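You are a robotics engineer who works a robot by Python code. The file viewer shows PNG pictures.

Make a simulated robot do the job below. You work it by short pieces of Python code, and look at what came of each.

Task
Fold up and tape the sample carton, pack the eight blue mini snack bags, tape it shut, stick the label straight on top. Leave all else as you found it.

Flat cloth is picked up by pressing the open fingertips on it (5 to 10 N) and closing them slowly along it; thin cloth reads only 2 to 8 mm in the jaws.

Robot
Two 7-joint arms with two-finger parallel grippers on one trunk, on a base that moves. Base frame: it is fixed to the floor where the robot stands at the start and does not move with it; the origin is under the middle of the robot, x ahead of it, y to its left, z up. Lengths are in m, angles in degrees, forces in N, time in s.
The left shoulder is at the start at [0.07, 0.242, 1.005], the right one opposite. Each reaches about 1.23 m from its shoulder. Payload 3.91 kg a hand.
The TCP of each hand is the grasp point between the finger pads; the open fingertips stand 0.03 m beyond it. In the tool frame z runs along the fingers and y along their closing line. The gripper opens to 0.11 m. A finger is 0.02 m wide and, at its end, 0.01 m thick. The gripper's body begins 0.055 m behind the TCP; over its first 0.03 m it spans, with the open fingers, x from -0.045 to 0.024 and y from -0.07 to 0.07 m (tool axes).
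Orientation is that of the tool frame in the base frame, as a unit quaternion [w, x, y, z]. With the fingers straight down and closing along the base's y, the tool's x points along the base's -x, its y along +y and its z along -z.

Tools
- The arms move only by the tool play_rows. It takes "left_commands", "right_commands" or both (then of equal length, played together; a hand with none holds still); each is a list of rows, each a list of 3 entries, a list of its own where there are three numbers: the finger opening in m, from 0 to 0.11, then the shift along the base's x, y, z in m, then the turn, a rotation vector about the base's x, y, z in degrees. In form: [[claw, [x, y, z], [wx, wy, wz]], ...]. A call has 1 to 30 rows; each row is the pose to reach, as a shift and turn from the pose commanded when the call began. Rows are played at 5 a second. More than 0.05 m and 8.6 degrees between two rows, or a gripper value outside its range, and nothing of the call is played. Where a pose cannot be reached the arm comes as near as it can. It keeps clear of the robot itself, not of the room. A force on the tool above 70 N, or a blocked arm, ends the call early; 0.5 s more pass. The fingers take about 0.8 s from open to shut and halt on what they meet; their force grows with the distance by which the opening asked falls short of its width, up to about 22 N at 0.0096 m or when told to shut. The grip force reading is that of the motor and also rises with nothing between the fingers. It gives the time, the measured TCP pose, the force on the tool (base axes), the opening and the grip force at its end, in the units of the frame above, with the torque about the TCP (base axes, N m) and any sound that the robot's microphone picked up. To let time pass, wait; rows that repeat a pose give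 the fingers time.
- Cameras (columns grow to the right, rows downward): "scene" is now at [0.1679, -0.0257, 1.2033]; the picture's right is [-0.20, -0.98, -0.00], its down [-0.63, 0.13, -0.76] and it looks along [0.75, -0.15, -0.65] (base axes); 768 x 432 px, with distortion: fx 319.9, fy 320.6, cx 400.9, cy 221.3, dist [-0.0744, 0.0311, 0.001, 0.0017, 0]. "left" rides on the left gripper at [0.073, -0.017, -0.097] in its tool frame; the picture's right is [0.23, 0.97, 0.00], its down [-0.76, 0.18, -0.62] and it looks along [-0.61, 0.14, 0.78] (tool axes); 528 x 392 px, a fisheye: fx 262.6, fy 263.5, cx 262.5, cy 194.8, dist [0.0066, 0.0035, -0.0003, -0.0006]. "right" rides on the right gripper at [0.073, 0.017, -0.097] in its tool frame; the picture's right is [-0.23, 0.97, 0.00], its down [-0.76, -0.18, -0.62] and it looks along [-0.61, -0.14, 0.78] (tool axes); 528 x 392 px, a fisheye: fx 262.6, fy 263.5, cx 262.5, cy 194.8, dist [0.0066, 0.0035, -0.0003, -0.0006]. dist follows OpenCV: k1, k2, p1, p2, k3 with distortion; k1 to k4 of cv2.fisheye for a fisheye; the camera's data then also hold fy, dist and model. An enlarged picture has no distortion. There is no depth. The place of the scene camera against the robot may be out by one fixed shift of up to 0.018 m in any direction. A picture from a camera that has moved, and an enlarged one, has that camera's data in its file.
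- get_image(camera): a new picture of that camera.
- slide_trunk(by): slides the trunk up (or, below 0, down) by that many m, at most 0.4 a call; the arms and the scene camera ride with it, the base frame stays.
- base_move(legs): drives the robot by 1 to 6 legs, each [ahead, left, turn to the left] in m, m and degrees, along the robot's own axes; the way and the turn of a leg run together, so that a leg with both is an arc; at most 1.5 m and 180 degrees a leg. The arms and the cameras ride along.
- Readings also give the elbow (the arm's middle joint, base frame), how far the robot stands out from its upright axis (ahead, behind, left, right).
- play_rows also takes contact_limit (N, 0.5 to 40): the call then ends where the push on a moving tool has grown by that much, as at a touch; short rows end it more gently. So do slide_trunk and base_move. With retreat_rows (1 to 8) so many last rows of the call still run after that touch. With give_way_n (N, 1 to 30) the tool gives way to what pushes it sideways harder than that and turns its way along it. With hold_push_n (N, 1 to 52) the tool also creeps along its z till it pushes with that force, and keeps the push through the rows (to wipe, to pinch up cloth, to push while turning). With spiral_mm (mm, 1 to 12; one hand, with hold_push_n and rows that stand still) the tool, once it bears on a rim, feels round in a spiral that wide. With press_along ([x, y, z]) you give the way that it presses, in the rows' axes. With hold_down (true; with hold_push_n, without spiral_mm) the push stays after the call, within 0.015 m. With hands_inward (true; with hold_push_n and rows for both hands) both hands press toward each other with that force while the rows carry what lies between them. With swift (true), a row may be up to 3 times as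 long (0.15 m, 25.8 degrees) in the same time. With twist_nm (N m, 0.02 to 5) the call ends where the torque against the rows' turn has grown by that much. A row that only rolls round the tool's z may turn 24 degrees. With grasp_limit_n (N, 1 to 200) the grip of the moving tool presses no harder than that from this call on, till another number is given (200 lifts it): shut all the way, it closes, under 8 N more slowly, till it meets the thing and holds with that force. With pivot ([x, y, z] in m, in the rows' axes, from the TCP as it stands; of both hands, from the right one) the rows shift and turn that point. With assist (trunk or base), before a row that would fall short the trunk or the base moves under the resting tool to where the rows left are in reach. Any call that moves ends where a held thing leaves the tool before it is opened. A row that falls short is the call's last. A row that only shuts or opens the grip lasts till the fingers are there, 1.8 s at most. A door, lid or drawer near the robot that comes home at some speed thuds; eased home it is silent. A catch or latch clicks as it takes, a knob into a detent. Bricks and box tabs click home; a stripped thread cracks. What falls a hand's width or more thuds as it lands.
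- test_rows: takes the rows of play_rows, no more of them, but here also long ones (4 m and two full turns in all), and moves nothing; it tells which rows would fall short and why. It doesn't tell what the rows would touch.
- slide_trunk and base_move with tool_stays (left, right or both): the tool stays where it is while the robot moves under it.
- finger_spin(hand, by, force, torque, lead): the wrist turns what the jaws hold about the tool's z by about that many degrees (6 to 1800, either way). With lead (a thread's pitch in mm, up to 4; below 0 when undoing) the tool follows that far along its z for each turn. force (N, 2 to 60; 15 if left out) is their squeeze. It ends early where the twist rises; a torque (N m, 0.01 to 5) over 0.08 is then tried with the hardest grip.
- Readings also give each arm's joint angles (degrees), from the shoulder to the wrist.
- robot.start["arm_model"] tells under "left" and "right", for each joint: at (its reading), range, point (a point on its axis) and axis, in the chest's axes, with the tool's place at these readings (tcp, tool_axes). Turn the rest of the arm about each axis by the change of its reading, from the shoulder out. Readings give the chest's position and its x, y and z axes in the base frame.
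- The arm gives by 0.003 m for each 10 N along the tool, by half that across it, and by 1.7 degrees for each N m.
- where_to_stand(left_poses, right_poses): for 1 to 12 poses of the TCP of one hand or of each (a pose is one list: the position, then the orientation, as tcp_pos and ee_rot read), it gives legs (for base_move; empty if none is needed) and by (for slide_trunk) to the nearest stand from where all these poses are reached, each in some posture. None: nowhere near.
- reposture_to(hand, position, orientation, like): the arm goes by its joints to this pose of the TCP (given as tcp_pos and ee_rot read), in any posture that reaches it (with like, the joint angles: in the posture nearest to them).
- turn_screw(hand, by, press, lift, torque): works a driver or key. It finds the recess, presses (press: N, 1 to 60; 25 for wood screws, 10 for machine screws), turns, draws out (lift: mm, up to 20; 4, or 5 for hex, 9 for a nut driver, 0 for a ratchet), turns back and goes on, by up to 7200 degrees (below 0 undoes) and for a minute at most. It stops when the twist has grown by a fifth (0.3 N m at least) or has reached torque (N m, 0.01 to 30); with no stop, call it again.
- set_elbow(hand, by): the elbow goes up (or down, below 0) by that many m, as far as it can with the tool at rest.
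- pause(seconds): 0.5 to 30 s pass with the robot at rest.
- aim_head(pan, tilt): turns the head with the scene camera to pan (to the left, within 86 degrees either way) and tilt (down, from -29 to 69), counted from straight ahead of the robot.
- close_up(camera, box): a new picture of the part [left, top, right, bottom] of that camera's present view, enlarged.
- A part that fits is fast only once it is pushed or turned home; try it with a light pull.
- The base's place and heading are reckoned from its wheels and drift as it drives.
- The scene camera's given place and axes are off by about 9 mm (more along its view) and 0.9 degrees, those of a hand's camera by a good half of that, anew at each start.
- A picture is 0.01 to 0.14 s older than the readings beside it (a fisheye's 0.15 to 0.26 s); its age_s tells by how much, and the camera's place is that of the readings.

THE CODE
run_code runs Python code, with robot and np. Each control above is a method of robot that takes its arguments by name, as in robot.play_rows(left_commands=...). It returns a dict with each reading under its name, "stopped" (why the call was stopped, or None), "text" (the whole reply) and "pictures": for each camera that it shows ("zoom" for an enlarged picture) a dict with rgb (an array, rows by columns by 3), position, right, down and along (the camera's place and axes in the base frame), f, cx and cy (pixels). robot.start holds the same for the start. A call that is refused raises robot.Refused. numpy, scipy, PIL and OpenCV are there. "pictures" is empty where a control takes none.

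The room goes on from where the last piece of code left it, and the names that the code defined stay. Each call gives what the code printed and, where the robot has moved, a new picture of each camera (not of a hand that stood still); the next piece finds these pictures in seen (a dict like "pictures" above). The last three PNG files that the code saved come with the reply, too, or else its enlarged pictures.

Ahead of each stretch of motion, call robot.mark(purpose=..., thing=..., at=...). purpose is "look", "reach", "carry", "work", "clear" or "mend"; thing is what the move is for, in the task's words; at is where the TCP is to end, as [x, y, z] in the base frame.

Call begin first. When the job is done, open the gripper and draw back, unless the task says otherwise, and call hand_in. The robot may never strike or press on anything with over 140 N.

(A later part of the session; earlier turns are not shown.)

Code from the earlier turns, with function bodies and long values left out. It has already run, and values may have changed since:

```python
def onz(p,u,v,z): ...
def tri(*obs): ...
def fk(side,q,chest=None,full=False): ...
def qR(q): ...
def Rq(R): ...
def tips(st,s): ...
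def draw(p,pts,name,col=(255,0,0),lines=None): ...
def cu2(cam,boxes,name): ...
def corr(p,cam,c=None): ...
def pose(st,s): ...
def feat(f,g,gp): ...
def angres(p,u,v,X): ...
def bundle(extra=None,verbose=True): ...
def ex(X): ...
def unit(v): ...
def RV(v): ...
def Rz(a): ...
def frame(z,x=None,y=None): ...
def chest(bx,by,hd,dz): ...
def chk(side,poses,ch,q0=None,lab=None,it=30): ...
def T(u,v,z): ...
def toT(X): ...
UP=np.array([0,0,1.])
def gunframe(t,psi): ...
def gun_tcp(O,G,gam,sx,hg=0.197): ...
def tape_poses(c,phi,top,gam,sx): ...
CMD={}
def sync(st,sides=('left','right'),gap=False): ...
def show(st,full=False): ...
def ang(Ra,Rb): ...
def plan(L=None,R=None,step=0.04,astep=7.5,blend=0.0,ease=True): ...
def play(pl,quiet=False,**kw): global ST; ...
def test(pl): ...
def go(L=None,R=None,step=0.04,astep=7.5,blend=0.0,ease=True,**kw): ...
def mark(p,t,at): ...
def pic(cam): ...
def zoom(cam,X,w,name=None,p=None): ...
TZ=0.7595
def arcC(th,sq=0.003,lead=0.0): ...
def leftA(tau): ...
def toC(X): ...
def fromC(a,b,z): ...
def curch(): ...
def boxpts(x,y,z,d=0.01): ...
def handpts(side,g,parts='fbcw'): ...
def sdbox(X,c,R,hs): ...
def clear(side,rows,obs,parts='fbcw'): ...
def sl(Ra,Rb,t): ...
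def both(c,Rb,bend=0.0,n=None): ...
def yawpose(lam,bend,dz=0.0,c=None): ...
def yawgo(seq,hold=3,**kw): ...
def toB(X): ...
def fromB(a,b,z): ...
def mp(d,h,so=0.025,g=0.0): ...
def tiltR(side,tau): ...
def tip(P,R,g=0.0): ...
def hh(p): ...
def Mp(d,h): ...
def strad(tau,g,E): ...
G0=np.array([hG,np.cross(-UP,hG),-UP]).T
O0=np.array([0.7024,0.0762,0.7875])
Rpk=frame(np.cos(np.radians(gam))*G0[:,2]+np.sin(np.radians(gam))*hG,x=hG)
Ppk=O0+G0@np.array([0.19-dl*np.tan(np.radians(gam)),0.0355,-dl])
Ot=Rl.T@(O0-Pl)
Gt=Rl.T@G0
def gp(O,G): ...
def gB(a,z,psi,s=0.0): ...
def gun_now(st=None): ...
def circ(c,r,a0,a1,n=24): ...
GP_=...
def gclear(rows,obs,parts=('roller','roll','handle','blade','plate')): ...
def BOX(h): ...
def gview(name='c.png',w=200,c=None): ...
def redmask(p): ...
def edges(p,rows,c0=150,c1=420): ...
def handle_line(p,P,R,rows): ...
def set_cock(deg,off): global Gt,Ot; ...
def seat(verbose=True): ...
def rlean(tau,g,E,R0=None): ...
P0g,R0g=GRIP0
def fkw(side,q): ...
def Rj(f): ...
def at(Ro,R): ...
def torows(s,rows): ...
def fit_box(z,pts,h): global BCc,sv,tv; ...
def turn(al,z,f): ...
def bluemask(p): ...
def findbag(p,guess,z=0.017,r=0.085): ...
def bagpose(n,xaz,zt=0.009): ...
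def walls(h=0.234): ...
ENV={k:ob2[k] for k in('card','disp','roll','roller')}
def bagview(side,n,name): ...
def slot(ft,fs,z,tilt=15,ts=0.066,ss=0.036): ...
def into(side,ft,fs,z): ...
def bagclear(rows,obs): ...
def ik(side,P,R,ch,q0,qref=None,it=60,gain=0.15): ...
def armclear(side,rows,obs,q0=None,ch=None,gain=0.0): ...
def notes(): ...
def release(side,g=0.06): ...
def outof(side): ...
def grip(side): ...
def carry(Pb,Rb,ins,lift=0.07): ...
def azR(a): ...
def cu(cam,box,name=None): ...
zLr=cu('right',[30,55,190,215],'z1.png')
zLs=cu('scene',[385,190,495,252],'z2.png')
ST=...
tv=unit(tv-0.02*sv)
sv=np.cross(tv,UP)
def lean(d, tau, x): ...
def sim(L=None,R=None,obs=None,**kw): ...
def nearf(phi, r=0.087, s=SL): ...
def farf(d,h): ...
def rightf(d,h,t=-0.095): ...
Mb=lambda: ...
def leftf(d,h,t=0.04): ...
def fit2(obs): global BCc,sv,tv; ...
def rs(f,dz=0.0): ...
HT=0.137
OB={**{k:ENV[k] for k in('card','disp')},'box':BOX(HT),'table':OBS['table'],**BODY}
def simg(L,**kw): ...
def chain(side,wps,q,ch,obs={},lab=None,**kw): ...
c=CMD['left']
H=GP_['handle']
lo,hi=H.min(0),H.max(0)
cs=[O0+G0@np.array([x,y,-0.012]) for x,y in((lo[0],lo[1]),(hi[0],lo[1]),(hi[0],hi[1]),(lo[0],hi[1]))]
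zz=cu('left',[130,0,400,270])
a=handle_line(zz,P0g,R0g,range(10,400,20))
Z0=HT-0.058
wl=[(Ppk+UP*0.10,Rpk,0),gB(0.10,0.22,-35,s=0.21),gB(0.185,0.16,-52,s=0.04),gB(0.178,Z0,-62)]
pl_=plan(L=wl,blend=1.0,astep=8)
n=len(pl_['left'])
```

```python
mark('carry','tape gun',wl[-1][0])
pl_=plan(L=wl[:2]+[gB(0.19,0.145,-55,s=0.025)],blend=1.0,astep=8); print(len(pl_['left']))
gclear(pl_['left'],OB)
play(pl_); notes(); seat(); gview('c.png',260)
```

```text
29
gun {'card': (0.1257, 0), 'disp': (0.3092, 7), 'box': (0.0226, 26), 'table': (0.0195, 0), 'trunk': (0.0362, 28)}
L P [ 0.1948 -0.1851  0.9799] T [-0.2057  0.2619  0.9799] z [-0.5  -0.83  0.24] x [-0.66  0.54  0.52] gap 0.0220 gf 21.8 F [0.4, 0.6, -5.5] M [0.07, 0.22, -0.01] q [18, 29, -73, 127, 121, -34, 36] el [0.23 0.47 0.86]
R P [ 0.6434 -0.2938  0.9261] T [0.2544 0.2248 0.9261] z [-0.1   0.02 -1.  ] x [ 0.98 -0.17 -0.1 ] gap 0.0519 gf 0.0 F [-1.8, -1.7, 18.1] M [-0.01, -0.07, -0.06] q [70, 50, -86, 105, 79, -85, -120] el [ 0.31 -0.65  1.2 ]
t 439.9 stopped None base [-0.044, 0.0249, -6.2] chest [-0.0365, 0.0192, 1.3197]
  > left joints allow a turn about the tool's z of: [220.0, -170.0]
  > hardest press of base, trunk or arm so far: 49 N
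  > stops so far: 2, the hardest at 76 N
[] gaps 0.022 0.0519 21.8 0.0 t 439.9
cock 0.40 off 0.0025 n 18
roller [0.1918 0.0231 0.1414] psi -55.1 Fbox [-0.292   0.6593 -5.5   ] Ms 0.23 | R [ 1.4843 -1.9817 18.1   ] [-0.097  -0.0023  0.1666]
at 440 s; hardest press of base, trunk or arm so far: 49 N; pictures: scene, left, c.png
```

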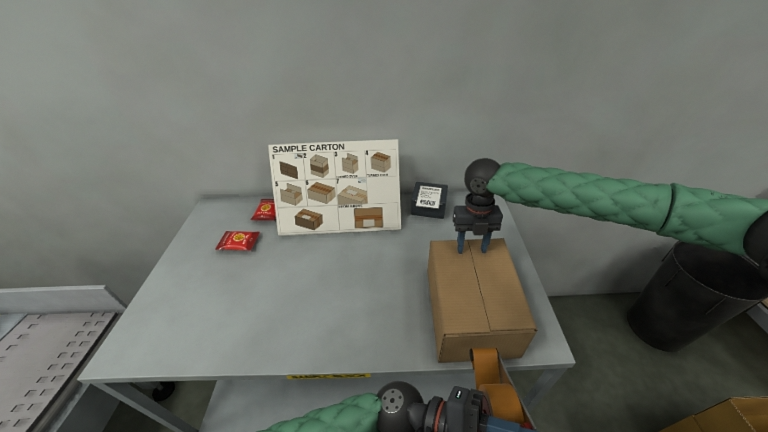

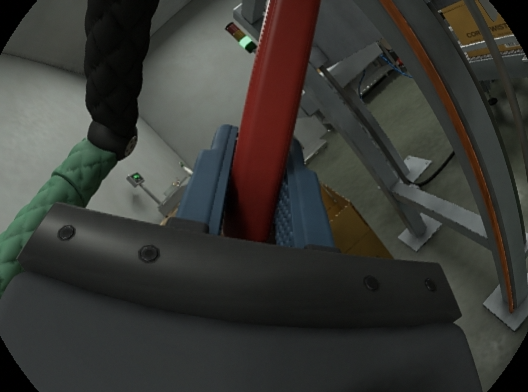

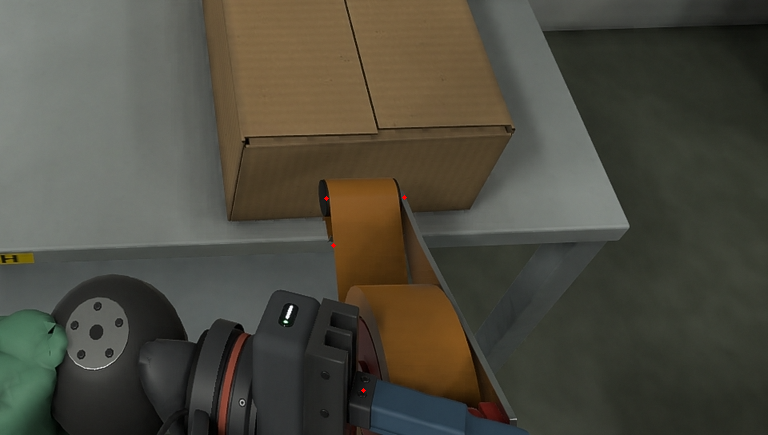

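```python
SG=-0.001
mark('work','tape gun',gB(0.156,Z0,-62,SG)[0])
play(plan(L=[gB(0.178,Z0+0.012,-61,SG+0.002),gB(0.166,Z0,-62,SG)],step=0.022,blend=0.4),quiet=True); notes()
play(plan(L=[gB(0.149,Z0,-62,SG)],step=0.004,ease=False),quiet=True,contact_limit=3.5); notes(); print(ST['stopped'])
gview('c.png',260)
```

```text
[] gaps 0.022 0.0519 22.0 0.0 t 442.3
** call ended off its aim or stopped
['heard: rip', "stopped in row 4 (left hand): the force on the tool changed by as much as was asked; the commanded pose now lies on the row's line, as far along as the tool got"] gaps 0.022 0.0519 21.8 0.1 t 443.6
stopped in row 4 (left hand): the force on the tool changed by as much as was asked; the commanded pose now lies on the row's line, as far along as the tool got
roller [ 0.1599 -0.0015  0.0746] psi -61.6 Fbox [ 0.1496  0.2786 -3.8   ] Ms 0.3 | R [ 1.427 -0.551 18.6  ] [-0.0971 -0.0023  0.1666]
at 444 s; hardest press of base, trunk or arm so far: 49 N; pictures: scene, left, c.png
```

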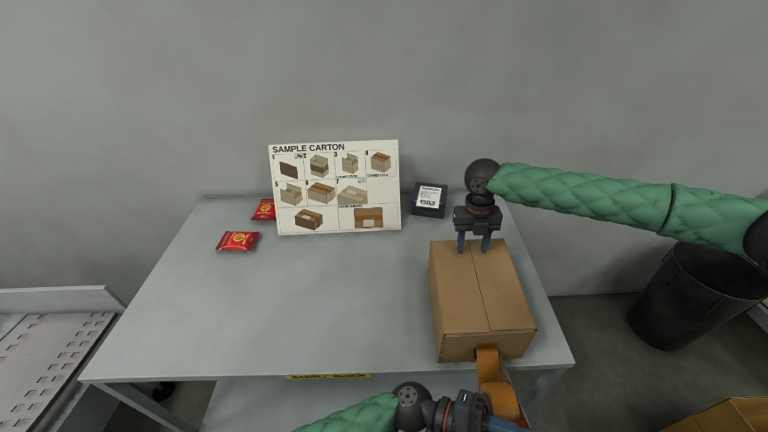

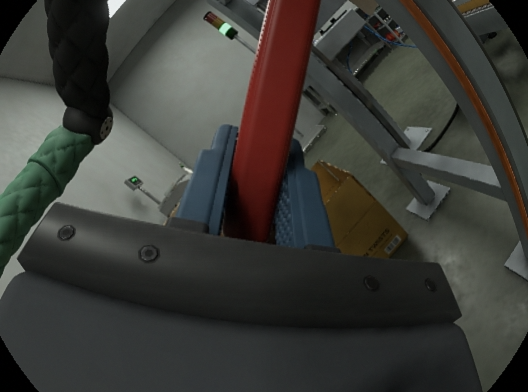

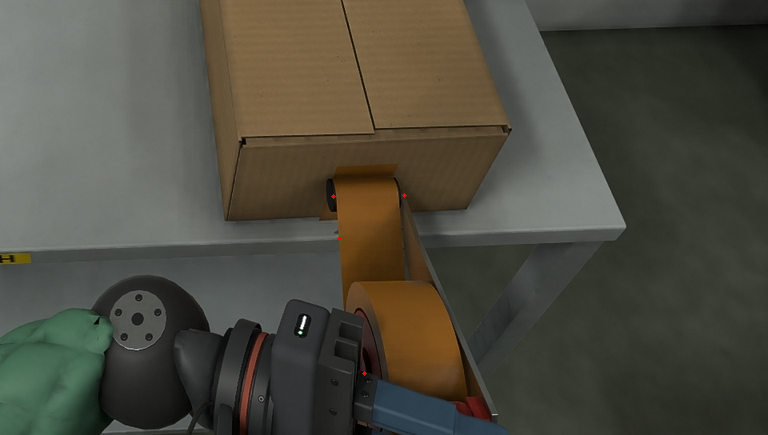

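```python
c=CMD['left']; o,G=gun_now(); dz=(HT-0.007)-toB(o)[2]; print(dz)
rows=[[c[0],c[1],0.0]]*2+[[c[0]+UP*dz*k/7,c[1],0.0] for k in range(1,8)]
play({'left':rows},quiet=True,hold_push_n=5,press_along=list(-tv)); notes(); CMD['left'][2]=0.0
seat(); gview('c.png',260)
```

```text
0.055419732649223175
['heard: rip'] gaps 0.022 0.0519 22.2 0.0 t 445.9
cock 0.05 off 0.0012 n 18
roller [ 0.16   -0.0039  0.1296] psi -61.0 Fbox [ 5.4878 -0.5423 -4.4   ] Ms 0.73 | R [ 0.567  -1.4172 18.7   ] [-0.0971 -0.0023  0.1666]
at 446 s; hardest press of base, trunk or arm so far: 49 N; pictures: scene, left, c.png
```

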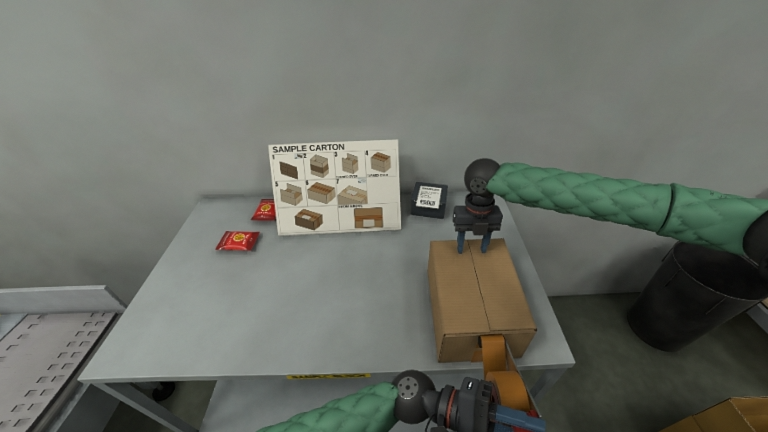

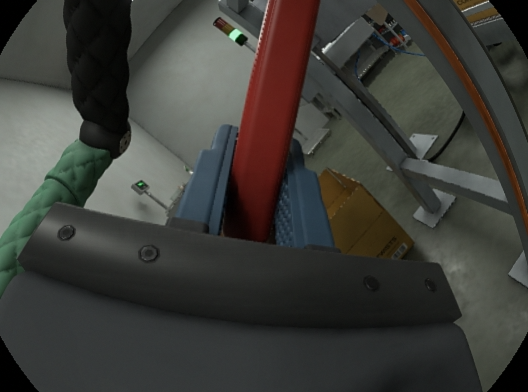

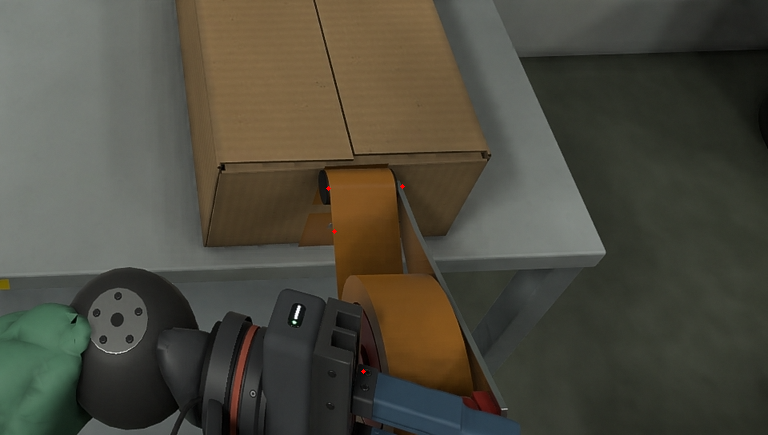

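```python
SG=-0.003
wl=[gB(t,z_,ps,SG) for t,z_,ps in[(0.1595,0.136,-56),(0.156,0.143,-47),(0.148,0.1475,-36),(0.136,0.149,-24),(0.12,0.149,-13)]]
pl_=plan(L=wl,astep=5.5); print(len(pl_['left'])); test(pl_)
play(pl_,quiet=True); notes(); print(ST['left_joint angles'],ST['left_elbow'])
seat(); gview('c.png',260)
```

```text
10
10 rows; every row is in reach
['heard: rip, rip'] gaps 0.022 0.0519 21.6 0.0 t 448.3
[26.6, 22.4, -64.9, 122.1, 140.1, -22.9, 68.9] [0.3136, 0.4025, 0.8707]
cock 0.20 off 0.0034 n 17
roller [0.1148 0.0003 0.1512] psi -14.3 Fbox [-0.6593 -0.292   2.6   ] Ms -0.6 | R [ 2.4052 -1.9378 18.5   ] [-0.0972 -0.0023  0.1666]
at 448 s; hardest press of base, trunk or arm so far: 49 N; pictures: scene, left, c.png
```

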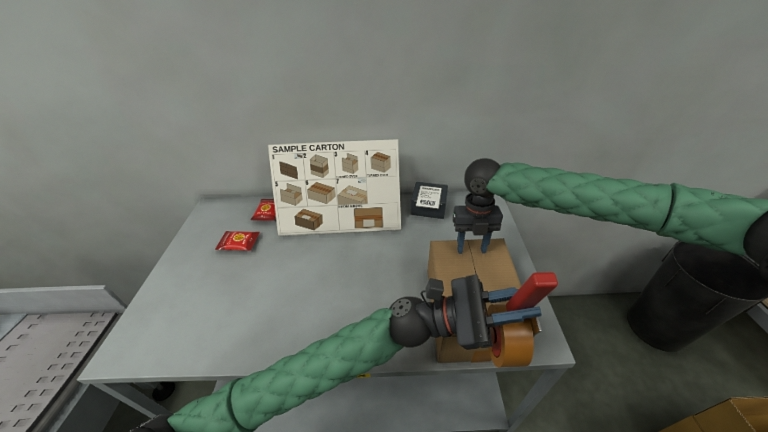

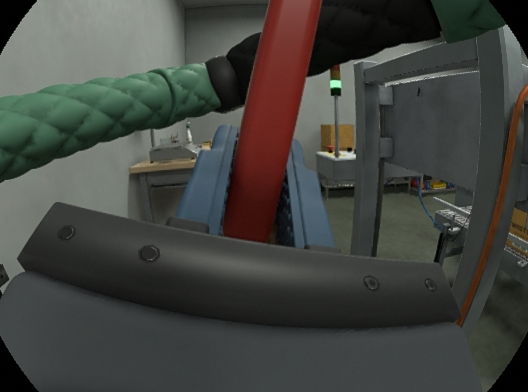

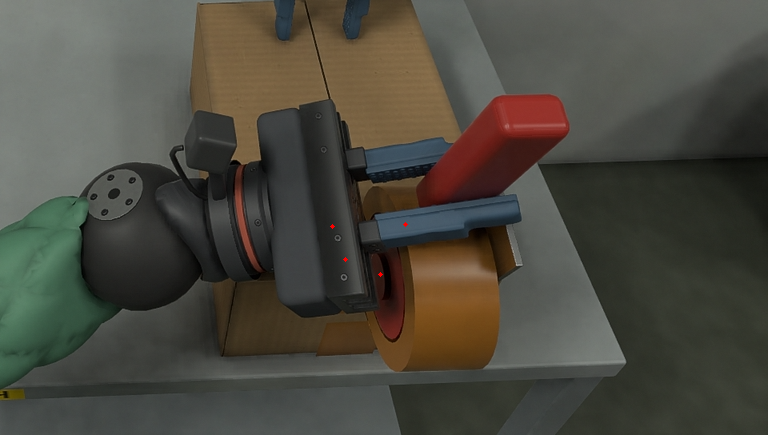

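```python
c=CMD['left']; o,G=gun_now(); d=toB(o)[0]-0.0
rows=[[c[0]-tv*d*k/9-sv*0.001*k/9,c[1],0.0] for k in range(1,10)]
hh({'left':rows,'right':[CMD['right']]*9}); test({'left':rows})
play({'left':rows},quiet=True,hold_push_n=7,press_along=[0,0,-1]); notes(); CMD['left'][2]=0.0
print(ST['left_joint angles'],ST['left_elbow'])
seat(); gview('c.png',260)
```

```text
hand-hand 0.055 8
9 rows; every row is in reach
['heard: rip, rip'] gaps 0.0221 0.0519 22.6 0.1 t 450.6
[30.7, 18.4, -58.6, 110.3, 142.9, -32.0, 70.3] [0.3497, 0.3637, 0.8836]
cock 0.37 off 0.0035 n 18
roller [-0.0025 -0.0016  0.1524] psi -15.1 Fbox [0.4318 0.7372 6.    ] Ms -0.63 | R [ 0.6144 -1.7299 18.    ] [-0.0972 -0.0023  0.1665]
at 451 s; hardest press of base, trunk or arm so far: 49 N; pictures: scene, left, c.png
```

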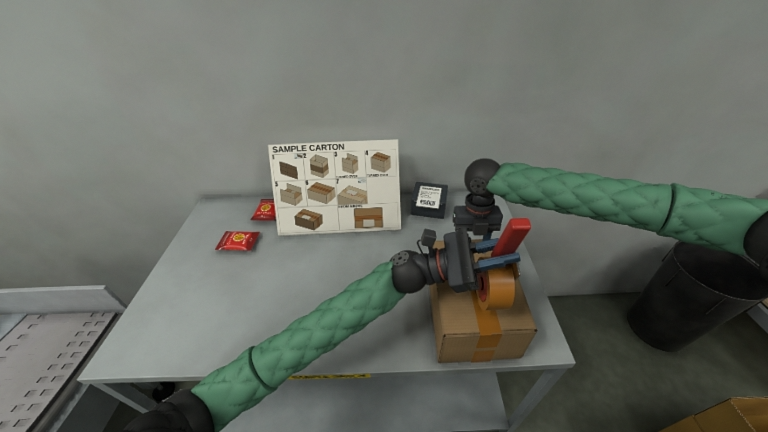

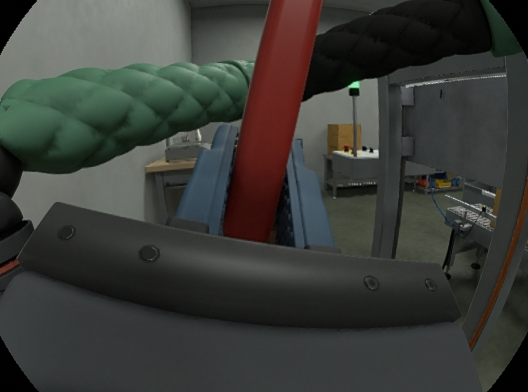

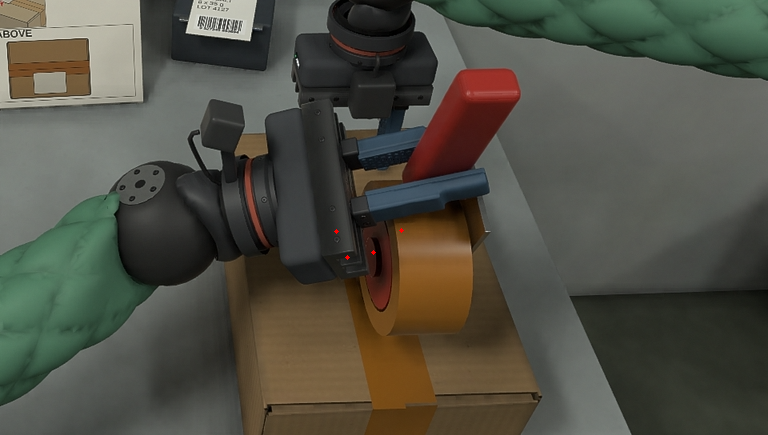

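```python
from scipy.spatial import cKDTree
c=CMD['right']; R_a=c[1]; R_b=lean(-sv,38,-tv)
def rE(E,f,g):
    R=sl(R_a,R_b,f); return (E-R@np.array([0,g/2+0.01,0.03]),R,g)
P_,R_,_=pose(ST,'right'); E0=P_+R_@np.array([0,0.036,0.03]); print(toB(E0))
E1=fromB(-0.085,-0.076,HT+0.001)
wr=[rE(E0+UP*0.01-sv*0.004,0.12,0.045),rE(E1+UP*0.011+sv*0.008,0.7,0.01),rE(E1+UP*0.002,1,0.0)]
pl_=plan(R=wr,astep=6.5,blend=0.3); n=len(pl_['right']); print(n)
def gh(lrows,rrows):
    pts=np.vstack(list(GP_.values()))@Gt.T+Ot
    d=[cKDTree(np.vstack([a[0]+pts@a[1].T,a[0]+handpts('left',0.022)@a[1].T])).query(b[0]+handpts('right',b[2])@b[1].T)[0].min() for a,b in zip(lrows,rrows)]; print('gun+hand to right hand',round(min(d),3),int(np.argmin(d)))
gh([CMD['left']]*n,pl_['right']); armclear('right',pl_['right'],{}); test(pl_)
fut=plan(L=[gB(-0.133,HT+0.014,-15),gB(-0.143,HT+0.013,10),gB(-0.152,HT+0.008,35),gB(-0.156,HT-0.004,68),gB(-0.156,HT-0.06,68),gB(-0.156,HT-0.06,35)])['left']
gh(fut,[wr[-1]]*len(fut))
```

```text
[-0.0942 -0.0383  0.1367]
7
gun+hand to right hand 0.05 1
right forearm {} q end [  56.   65.  -74.  104.  106.  -56. -151.] elbow [ 0.17 -0.72  1.18] margin [100.  74.  62.  38.  58.  32.  21.] err 0.000
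7 rows; every row is in reach
gun+hand to right hand 0.033 1
at 451 s; hardest press of base, trunk or arm so far: 49 N; pictures: scene
```

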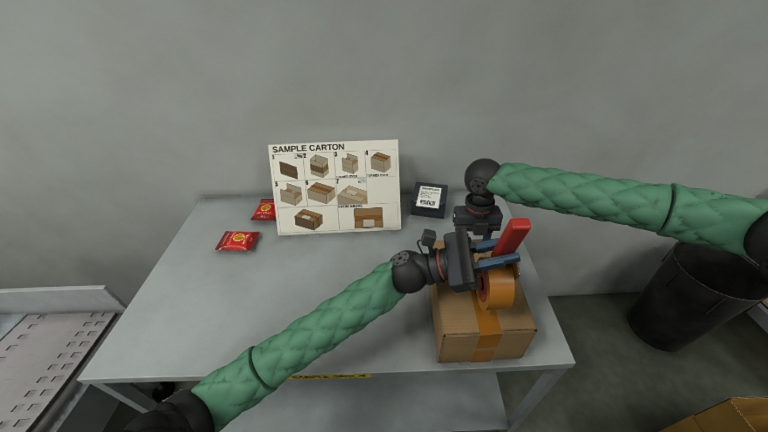

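```python
wr=[rE(E0+UP*0.016-sv*0.004,0.12,0.045),rE(E1+UP*0.016+sv*0.008,0.7,0.01),rE(E1+UP*0.006,1,0.0)]
pl_=plan(R=wr,astep=6.5,blend=0.3)
mark('work','carton right long flap',wr[-1][0])
play(pl_,quiet=True); notes()
P_,R_,_=pose(ST,'right'); print(toB(P_+R_@np.array([0,0.01,0.03])),Mb()@ST['right_wrist_force'],Mb()@ST['left_wrist_force'])
play({'right':[list(CMD['right'])]*4},quiet=True,hold_push_n=16,hold_down=True,press_along=[0,0,-1]); notes()
P_,R_,_=pose(ST,'right'); print(toB(P_+R_@np.array([0,0.01,0.03])))
gview('c.png',260)
```

```text
[] gaps 0.0222 0.0 22.2 17.5 t 452.4
[-0.0835 -0.0758  0.1343] [-0.0815  0.1156 -0.8   ] [0.4623 0.3261 4.8   ]
[] gaps 0.0222 0.0 22.1 17.4 t 453.4
[-0.0835 -0.0763  0.1325]
roller [-0.003  -0.002   0.1509] psi -15.2 Fbox [-0.7615 -0.8832  4.    ] Ms -0.74 | R [ 4.4111  0.8615 15.6   ] [-0.0835 -0.0873  0.1621]
at 453 s; hardest press of base, trunk or arm so far: 49 N; pictures: scene, right, c.png
```

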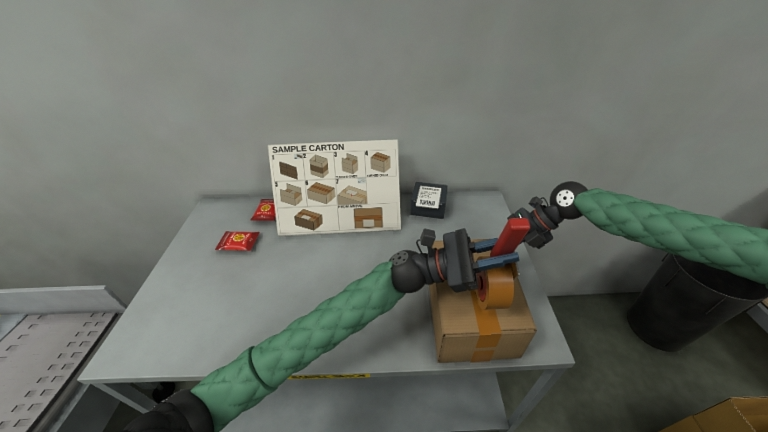

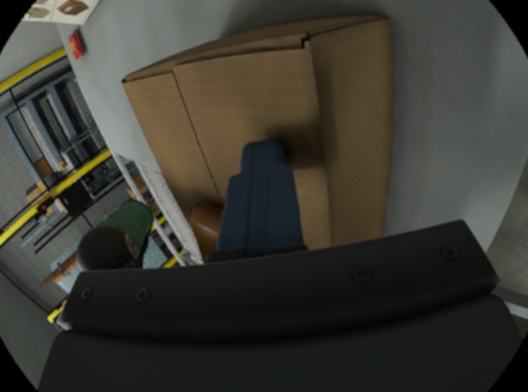

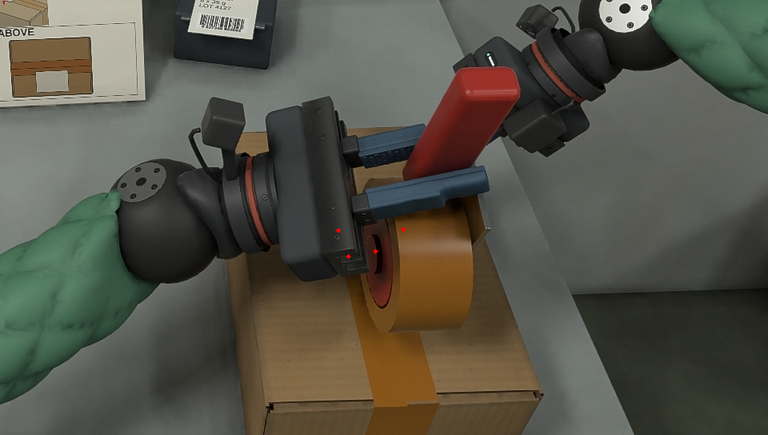

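```python
c=CMD['left']; o,G=gun_now(); d=toB(o)[0]+0.128
rows=[[c[0]-tv*d*k/10,c[1],0.0] for k in range(1,11)]
test({'left':rows})
mark('work','tape gun',rows[-1][0])
play({'left':rows},quiet=True,hold_push_n=6,press_along=[0,0,-1]); notes(); CMD['left'][2]=0.0
print(ST['left_joint angles'],ST['left_elbow'])
seat(); gview('c.png',260)
zr=cu('right',[100,0,340,240]); o,G=gun_now()
draw(zr,[o+G[:,2]*0.0275,o-G[:,2]*0.0275,fromB(-.137,0,HT),fromB(-.142,.1,.133),fromB(-.142,-.1,.133)],'z1.png')
```

```text
10 rows; every row is in reach
['heard: rip, rip'] gaps 0.0222 0.0 22.4 16.7 t 455.8
[36.1, 13.1, -53.3, 95.0, 145.3, -42.2, 71.1] [0.3951, 0.3126, 0.9037]
cock 0.58 off 0.0027 n 18
roller [-0.127  -0.0026  0.1508] psi -15.1 Fbox [ 0.3431 -0.3637  5.    ] Ms -0.64 | R [ 5.5972  1.2655 16.3   ] [-0.0837 -0.0874  0.162 ]
at 456 s; hardest press of base, trunk or arm so far: 49 N; pictures: scene, left, c.png, z1.png
```

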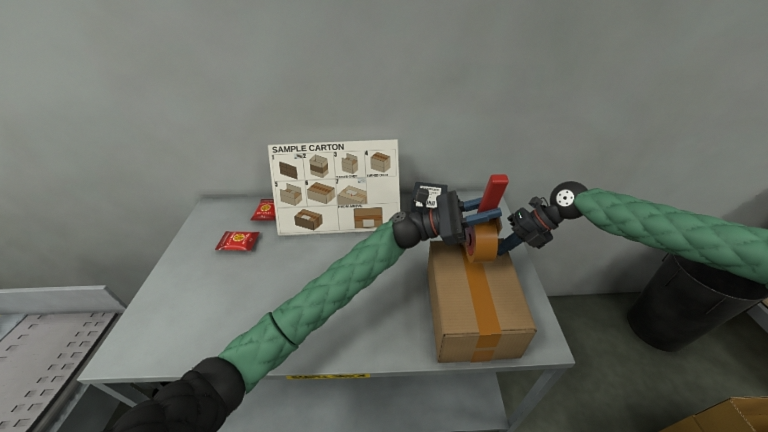

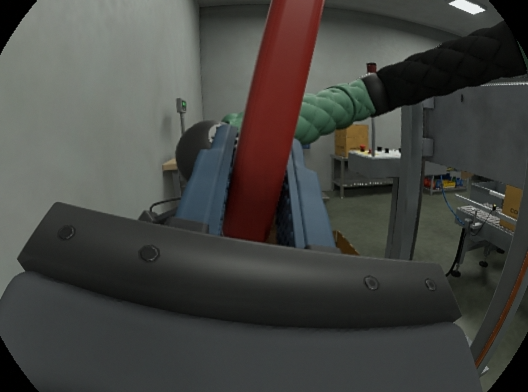

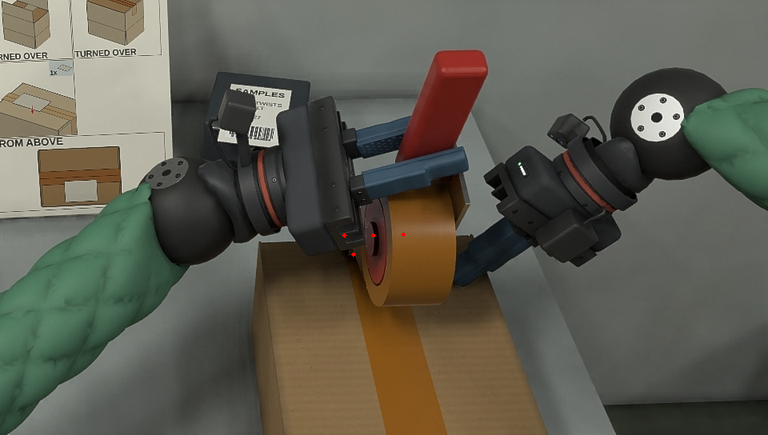

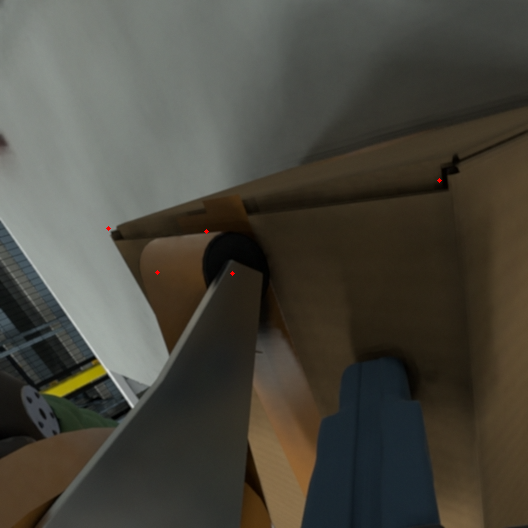

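```python
SG=-0.002
wl=[gB(t,z_,ps,SG) for t,z_,ps in[(-0.138,0.151,4),(-0.148,0.149,24),(-0.154,0.143,42),(-0.1565,0.135,56),(-0.1565,0.127,68)]]
pl_=plan(L=wl,astep=6.5); n=len(pl_['left']); print(n); test(pl_)
gh(pl_['left'],[CMD['right']]*n); clear('left',pl_['left'],{k:OB[k] for k in('card','box')}); armclear('left',pl_['left'],OB)
play(pl_,quiet=True); notes(); print(ST['left_joint angles'],ST['left_elbow'])
seat(); gview('c.png',260)
zr=cu('right',[100,0,340,240]); o,G=gun_now()
draw(zr,[o+G[:,2]*0.0275,o-G[:,2]*0.0275,fromB(-.137,0,HT),fromB(-.142,.1,.133),fromB(-.142,-.1,.133)],'z1.png')
```

```text
14
14 rows; every row is in reach
gun+hand to right hand 0.034 0
left {'card': (0.0604, 13), 'box': (0.0775, 0)}
left forearm {'card': 0.114, 'disp': 0.117, 'box': 0.084, 'table': 0.103, 'trunk': 0.261} q end [ 52.   6. -64.  60. 164. -27. 136.] elbow [0.49 0.23 1.01] margin [103.  29.  83.  51.   0.  73.  36.] err 0.000
[] gaps 0.0227 0.0 22.5 17.3 t 459.1
[46.5, 4.0, -51.5, 63.0, 140.0, -28.8, 150.1] [0.4586, 0.2197, 0.9638]
cock 2.81 off 0.0018 n 18
roller [-0.1608 -0.0005  0.1176] psi 66.1 Fbox [ 0.3942 -0.0681 -4.6   ] Ms -0.27 | R [ 4.343   0.4674 15.9   ] [-0.0838 -0.0874  0.1621]
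at 459 s; hardest press of base, trunk or arm so far: 49 N; pictures: scene, left, c.png, z1.png
```

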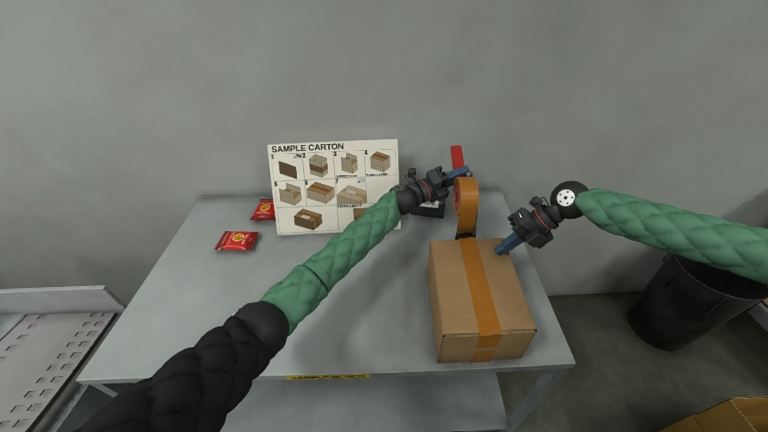

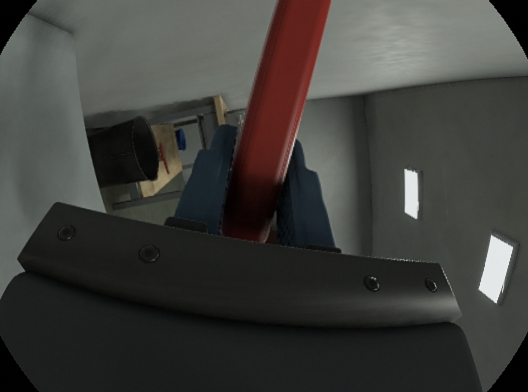

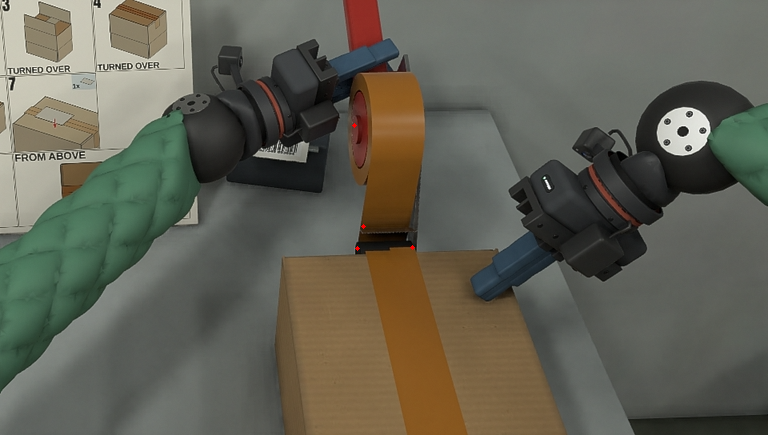

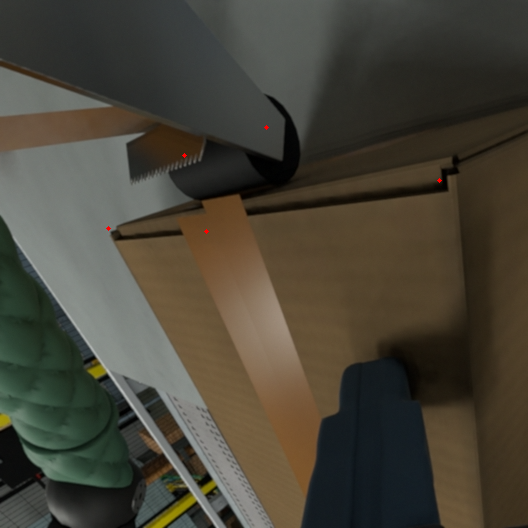

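```python
c=CMD['left']
rows=[[c[0]+UP*0.004,c[1],0.0],[c[0]+UP*0.008,c[1],0.0],[c[0]+UP*0.008,c[1],0.0],[c[0]+UP*0.008,c[1],0.0]]
play({'left':rows},quiet=True,hold_push_n=5,press_along=list(tv)); notes(); CMD['left'][2]=0.0
seat(); gview('c.png',200)
zr=cu('right',[130,20,290,180]); o,G=gun_now()
draw(zr,[o+G[:,2]*0.0275,fromB(-.137,0,HT),fromB(-.142,.1,.133),fromB(-.142,-.1,.133)],'z1.png')
```

```text
['heard: rip'] gaps 0.0227 0.0 22.3 16.8 t 460.1
cock 2.65 off 0.0021 n 18
roller [-0.1599 -0.0006  0.1269] psi 66.0 Fbox [-3.5304  0.7115 -3.4   ] Ms -0.77 | R [ 5.1994  0.7253 16.6   ] [-0.0838 -0.0874  0.1621]
at 460 s; hardest press of base, trunk or arm so far: 49 N; pictures: scene, left, c.png, z1.png
```

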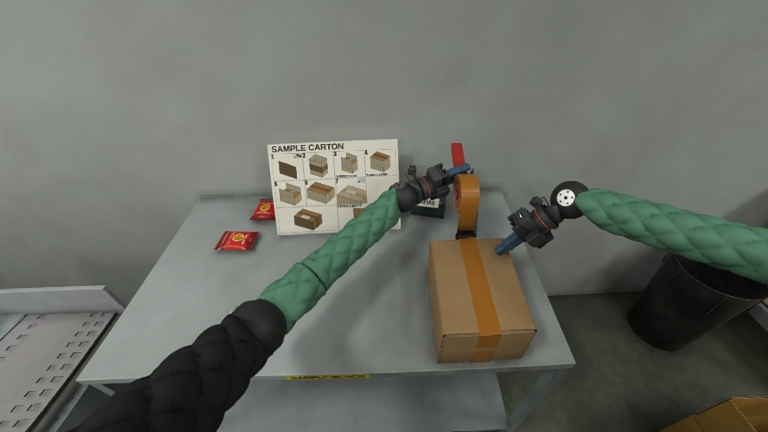

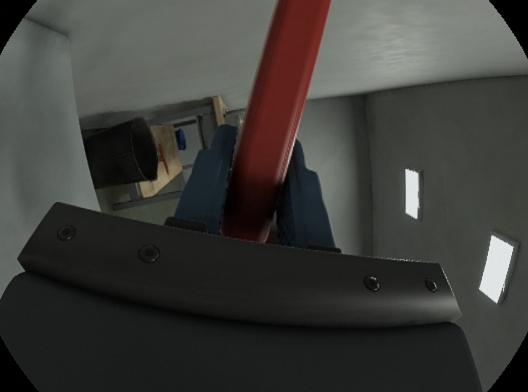

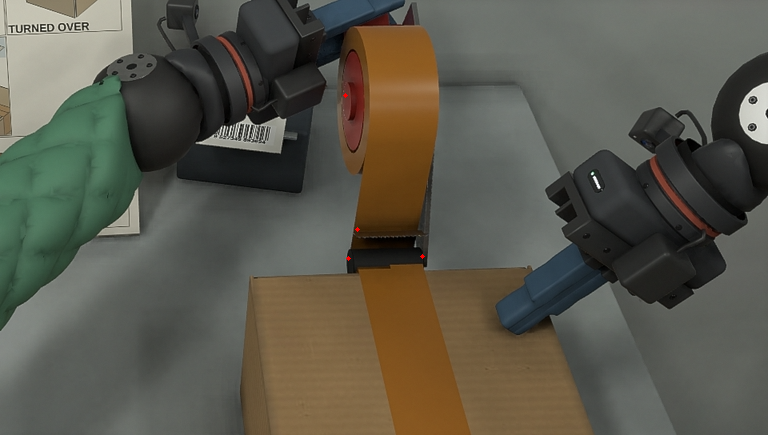

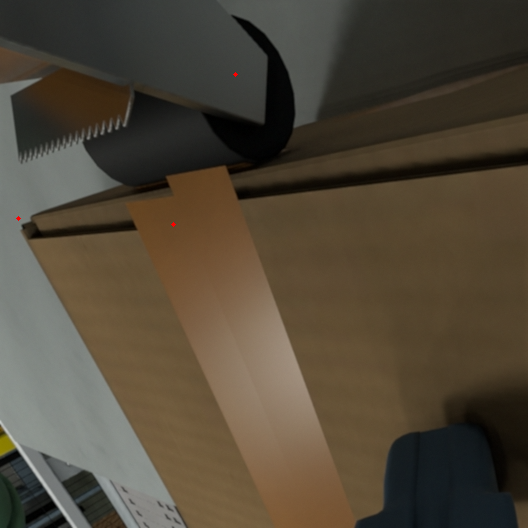

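```python
c=CMD['left']
rows=[[c[0]-UP*0.056*k/7,c[1],0.0] for k in range(1,8)]
clear('left',rows,{k:OB[k] for k in('card','disp')}); gclear(rows,OB); test({'left':rows})
play({'left':rows},quiet=True,hold_push_n=5,press_along=list(tv)); notes(); CMD['left'][2]=0.0
print(ST['left_joint angles'],ST['left_elbow'])
seat(); gview('c.png',200)
zr=cu('right',[130,0,310,180]); o,G=gun_now()
draw(zr,[o+G[:,2]*0.0275],'z1.png')
```

```text
left {'card': (0.0378, 6), 'disp': (0.0356, 6)}
gun {'card': (0.1686, 6), 'disp': (0.0939, 6), 'box': (0.0049, 0), 'table': (0.0589, 6), 'trunk': (0.639, 0)}
7 rows; every row is in reach
['heard: rip'] gaps 0.0228 0.0 21.6 17.5 t 462.0
[44.0, 1.8, -48.8, 58.5, 139.7, -32.7, 145.4] [0.4417, 0.1976, 0.9476]
cock 2.87 off 0.0038 n 17
roller [-0.159  -0.0005  0.0711] psi 65.8 Fbox [-3.826   0.7626 -4.4   ] Ms -0.69 | R [ 5.9707  0.4906 16.4   ] [-0.0839 -0.0874  0.1621]
at 462 s; hardest press of base, trunk or arm so far: 49 N; pictures: scene, left, c.png, z1.png
```

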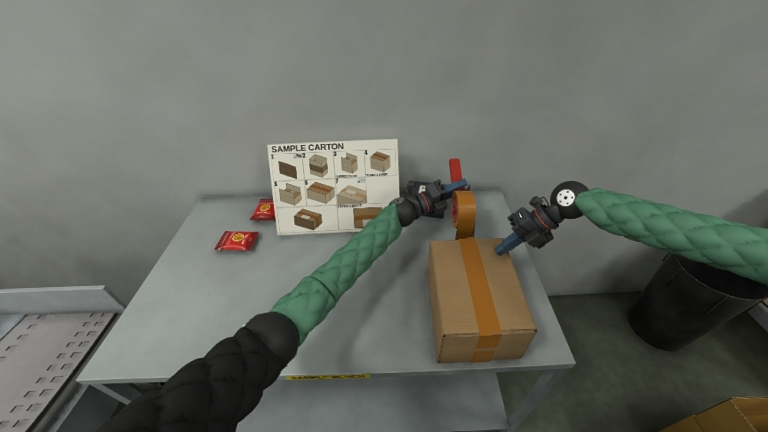

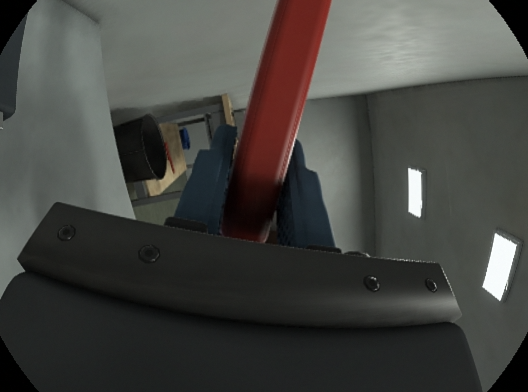

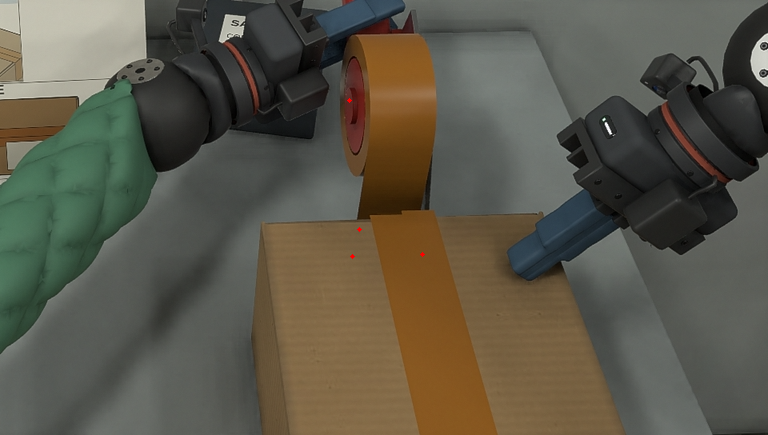

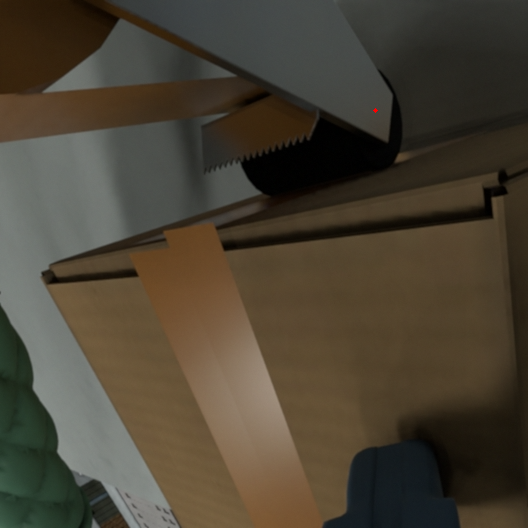

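```python
o,G=gun_now(); ob=toB(o); c=CMD['left']
def about(O,dpsi):
    Rd=RV(np.cross(UP,-tv)*dpsi); return (O+Rd@(c[0]-O),Rd@c[1],0.0)
w=about(o,-29); G2=w[1]@Gt; print('psi',np.degrees(np.arctan2(-G2[:,0]@tv,G2[2,0])))
pl_=plan(L=[about(o,-10),about(o,-20),about(o,-29)],astep=4.5); gclear(pl_['left'],{'box':BOX(HT)},('roll',)); gclear(pl_['left'],{'box':BOX(HT)},('blade',)); gh(pl_['left'],[CMD['right']]*len(pl_['left']))
mark('work','tape gun',w[0])
play(pl_,quiet=True); notes(); seat(); gview('c.png',200)
zr=cu('right',[130,0,310,180],'z1.png')
```

```text
psi 36.837455154104816
gun {'box': (0.0102, 7)}
gun {'box': (0.0012, 7)}
gun+hand to right hand 0.049 7
['heard: snap, rip, snap'] gaps 0.0231 0.0 22.2 17.2 t 464.0
cock 3.14 off 0.0029 n 19
roller [-0.1608 -0.      0.0699] psi 36.6 Fbox [-4.8966  0.4401 -3.2   ] Ms -0.87 | R [ 5.5389 -0.2467 16.5   ] [-0.0839 -0.0874  0.1621]
at 464 s; hardest press of base, trunk or arm so far: 49 N; pictures: scene, left, c.png, z1.png
```

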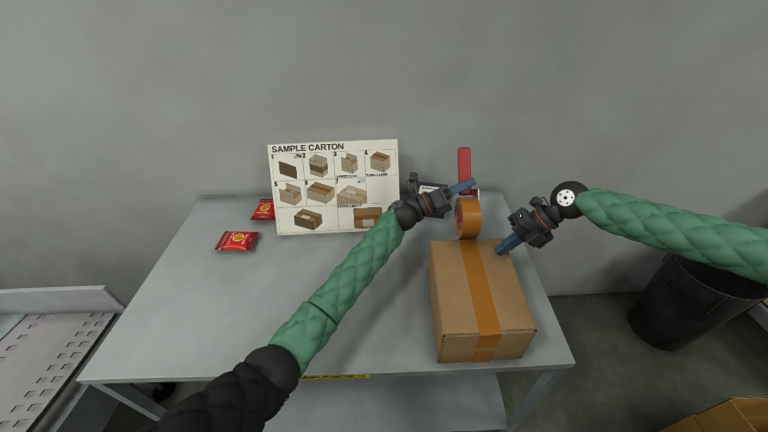

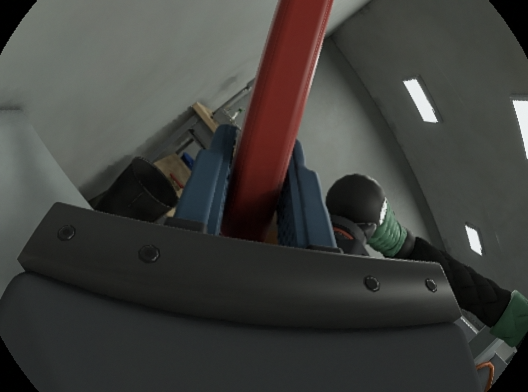

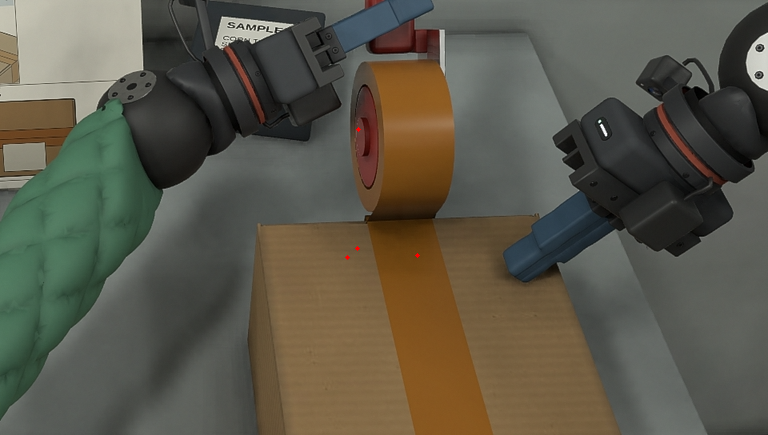

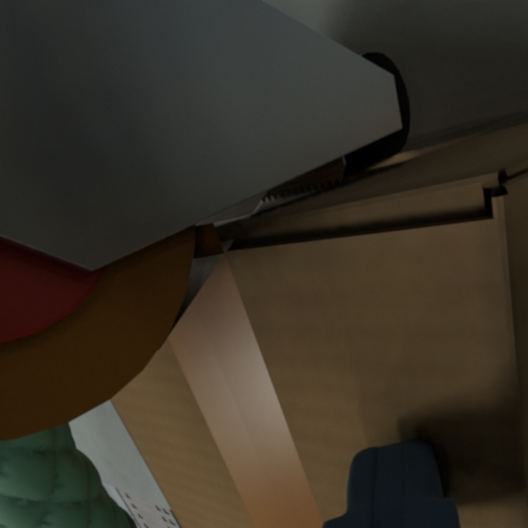

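```python
L_={}
for n,a,b in[('rl',(181,189),(288,120)),('rr',(389,202),(448,139)),('fl',(308,431),(255,284)),('barL_back',(257,378),(238,232)),('barL_front',(262,391),(237,241)),('dispRL',(82,96),(255,85))]:
    x,r=tri((zLr,*a),(zLs,*b)); L_[n]=x; print(n,x,r)
zl=np.mean([L_[k][2] for k in('rl','rr','fl')]); print(zl, zl-TZ)
Cs={n:onz(zLs,*uv,zl) for n,uv in dict(rl=(288,120),rr=(448,139),fl=(255,284),fr=(427,307)).items()}
la=unit(Cs['rl']+Cs['rr']-Cs['fl']-Cs['fr']); lw=np.cross(UP,la); Lf=(Cs['fl']+Cs['fr'])/2
print('az',np.degrees(np.arctan2(la[1],la[0])),'front',Lf)
toL=lambda x: np.round(np.array([la,lw,UP])@(x-Lf),4)
for n in Cs: print(n,toL(Cs[n]))
for n in L_: print(n,toL(L_[n]))
for uv in[(213,340),(463,375)]: print('disp bottom front',toL(onz(zLs,*uv,TZ+0.003)))
for uv in[(459,261),(459,270),(458,276)]: print('barR',toL(onz(zLs,*uv,zl-0.002)))
```

```text
rl [ 1.0335 -0.255   0.833 ] [0.001, 0.001]
rr [ 1.0043 -0.3261  0.8331] [0.0007, 0.0007]
fl [ 0.9265 -0.2115  0.8331] [0.001, 0.001]
barL_back [ 0.9607 -0.2125  0.833 ] [0.0005, 0.0005]
barL_front [ 0.9542 -0.2102  0.834 ] [0.0008, 0.0008]
dispRL [ 1.0662 -0.247   0.8301] [0.0011, 0.0011]
0.8330694182430833 0.07356941824308338
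az -22.215940285352318 front [ 0.9111 -0.2473  0.8331]
rl [0.1151 0.0384 0.    ]
rr [ 0.1156 -0.0384  0.    ]
fl [0.     0.0381 0.    ]
fr [-0.     -0.0381  0.    ]
rl [ 0.1162  0.0391 -0.0001]
rr [ 0.116  -0.0378  0.    ]
fl [0.0007 0.0389 0.0001]
barL_back [ 0.0327  0.0509 -0.0001]
barL_front [0.0258 0.0506 0.001 ]
dispRL [ 0.1434  0.0589 -0.003 ]
disp bottom front [ 0.0308  0.0593 -0.0706]
disp bottom front [ 0.0303 -0.0593 -0.0706]
barR [ 0.0342 -0.0498 -0.002 ]
barR [ 0.0283 -0.0502 -0.002 ]
barR [ 0.0243 -0.0501 -0.002 ]
at 464 s; hardest press of base, trunk or arm so far: 49 N; pictures: none, as the robot has not moved
```

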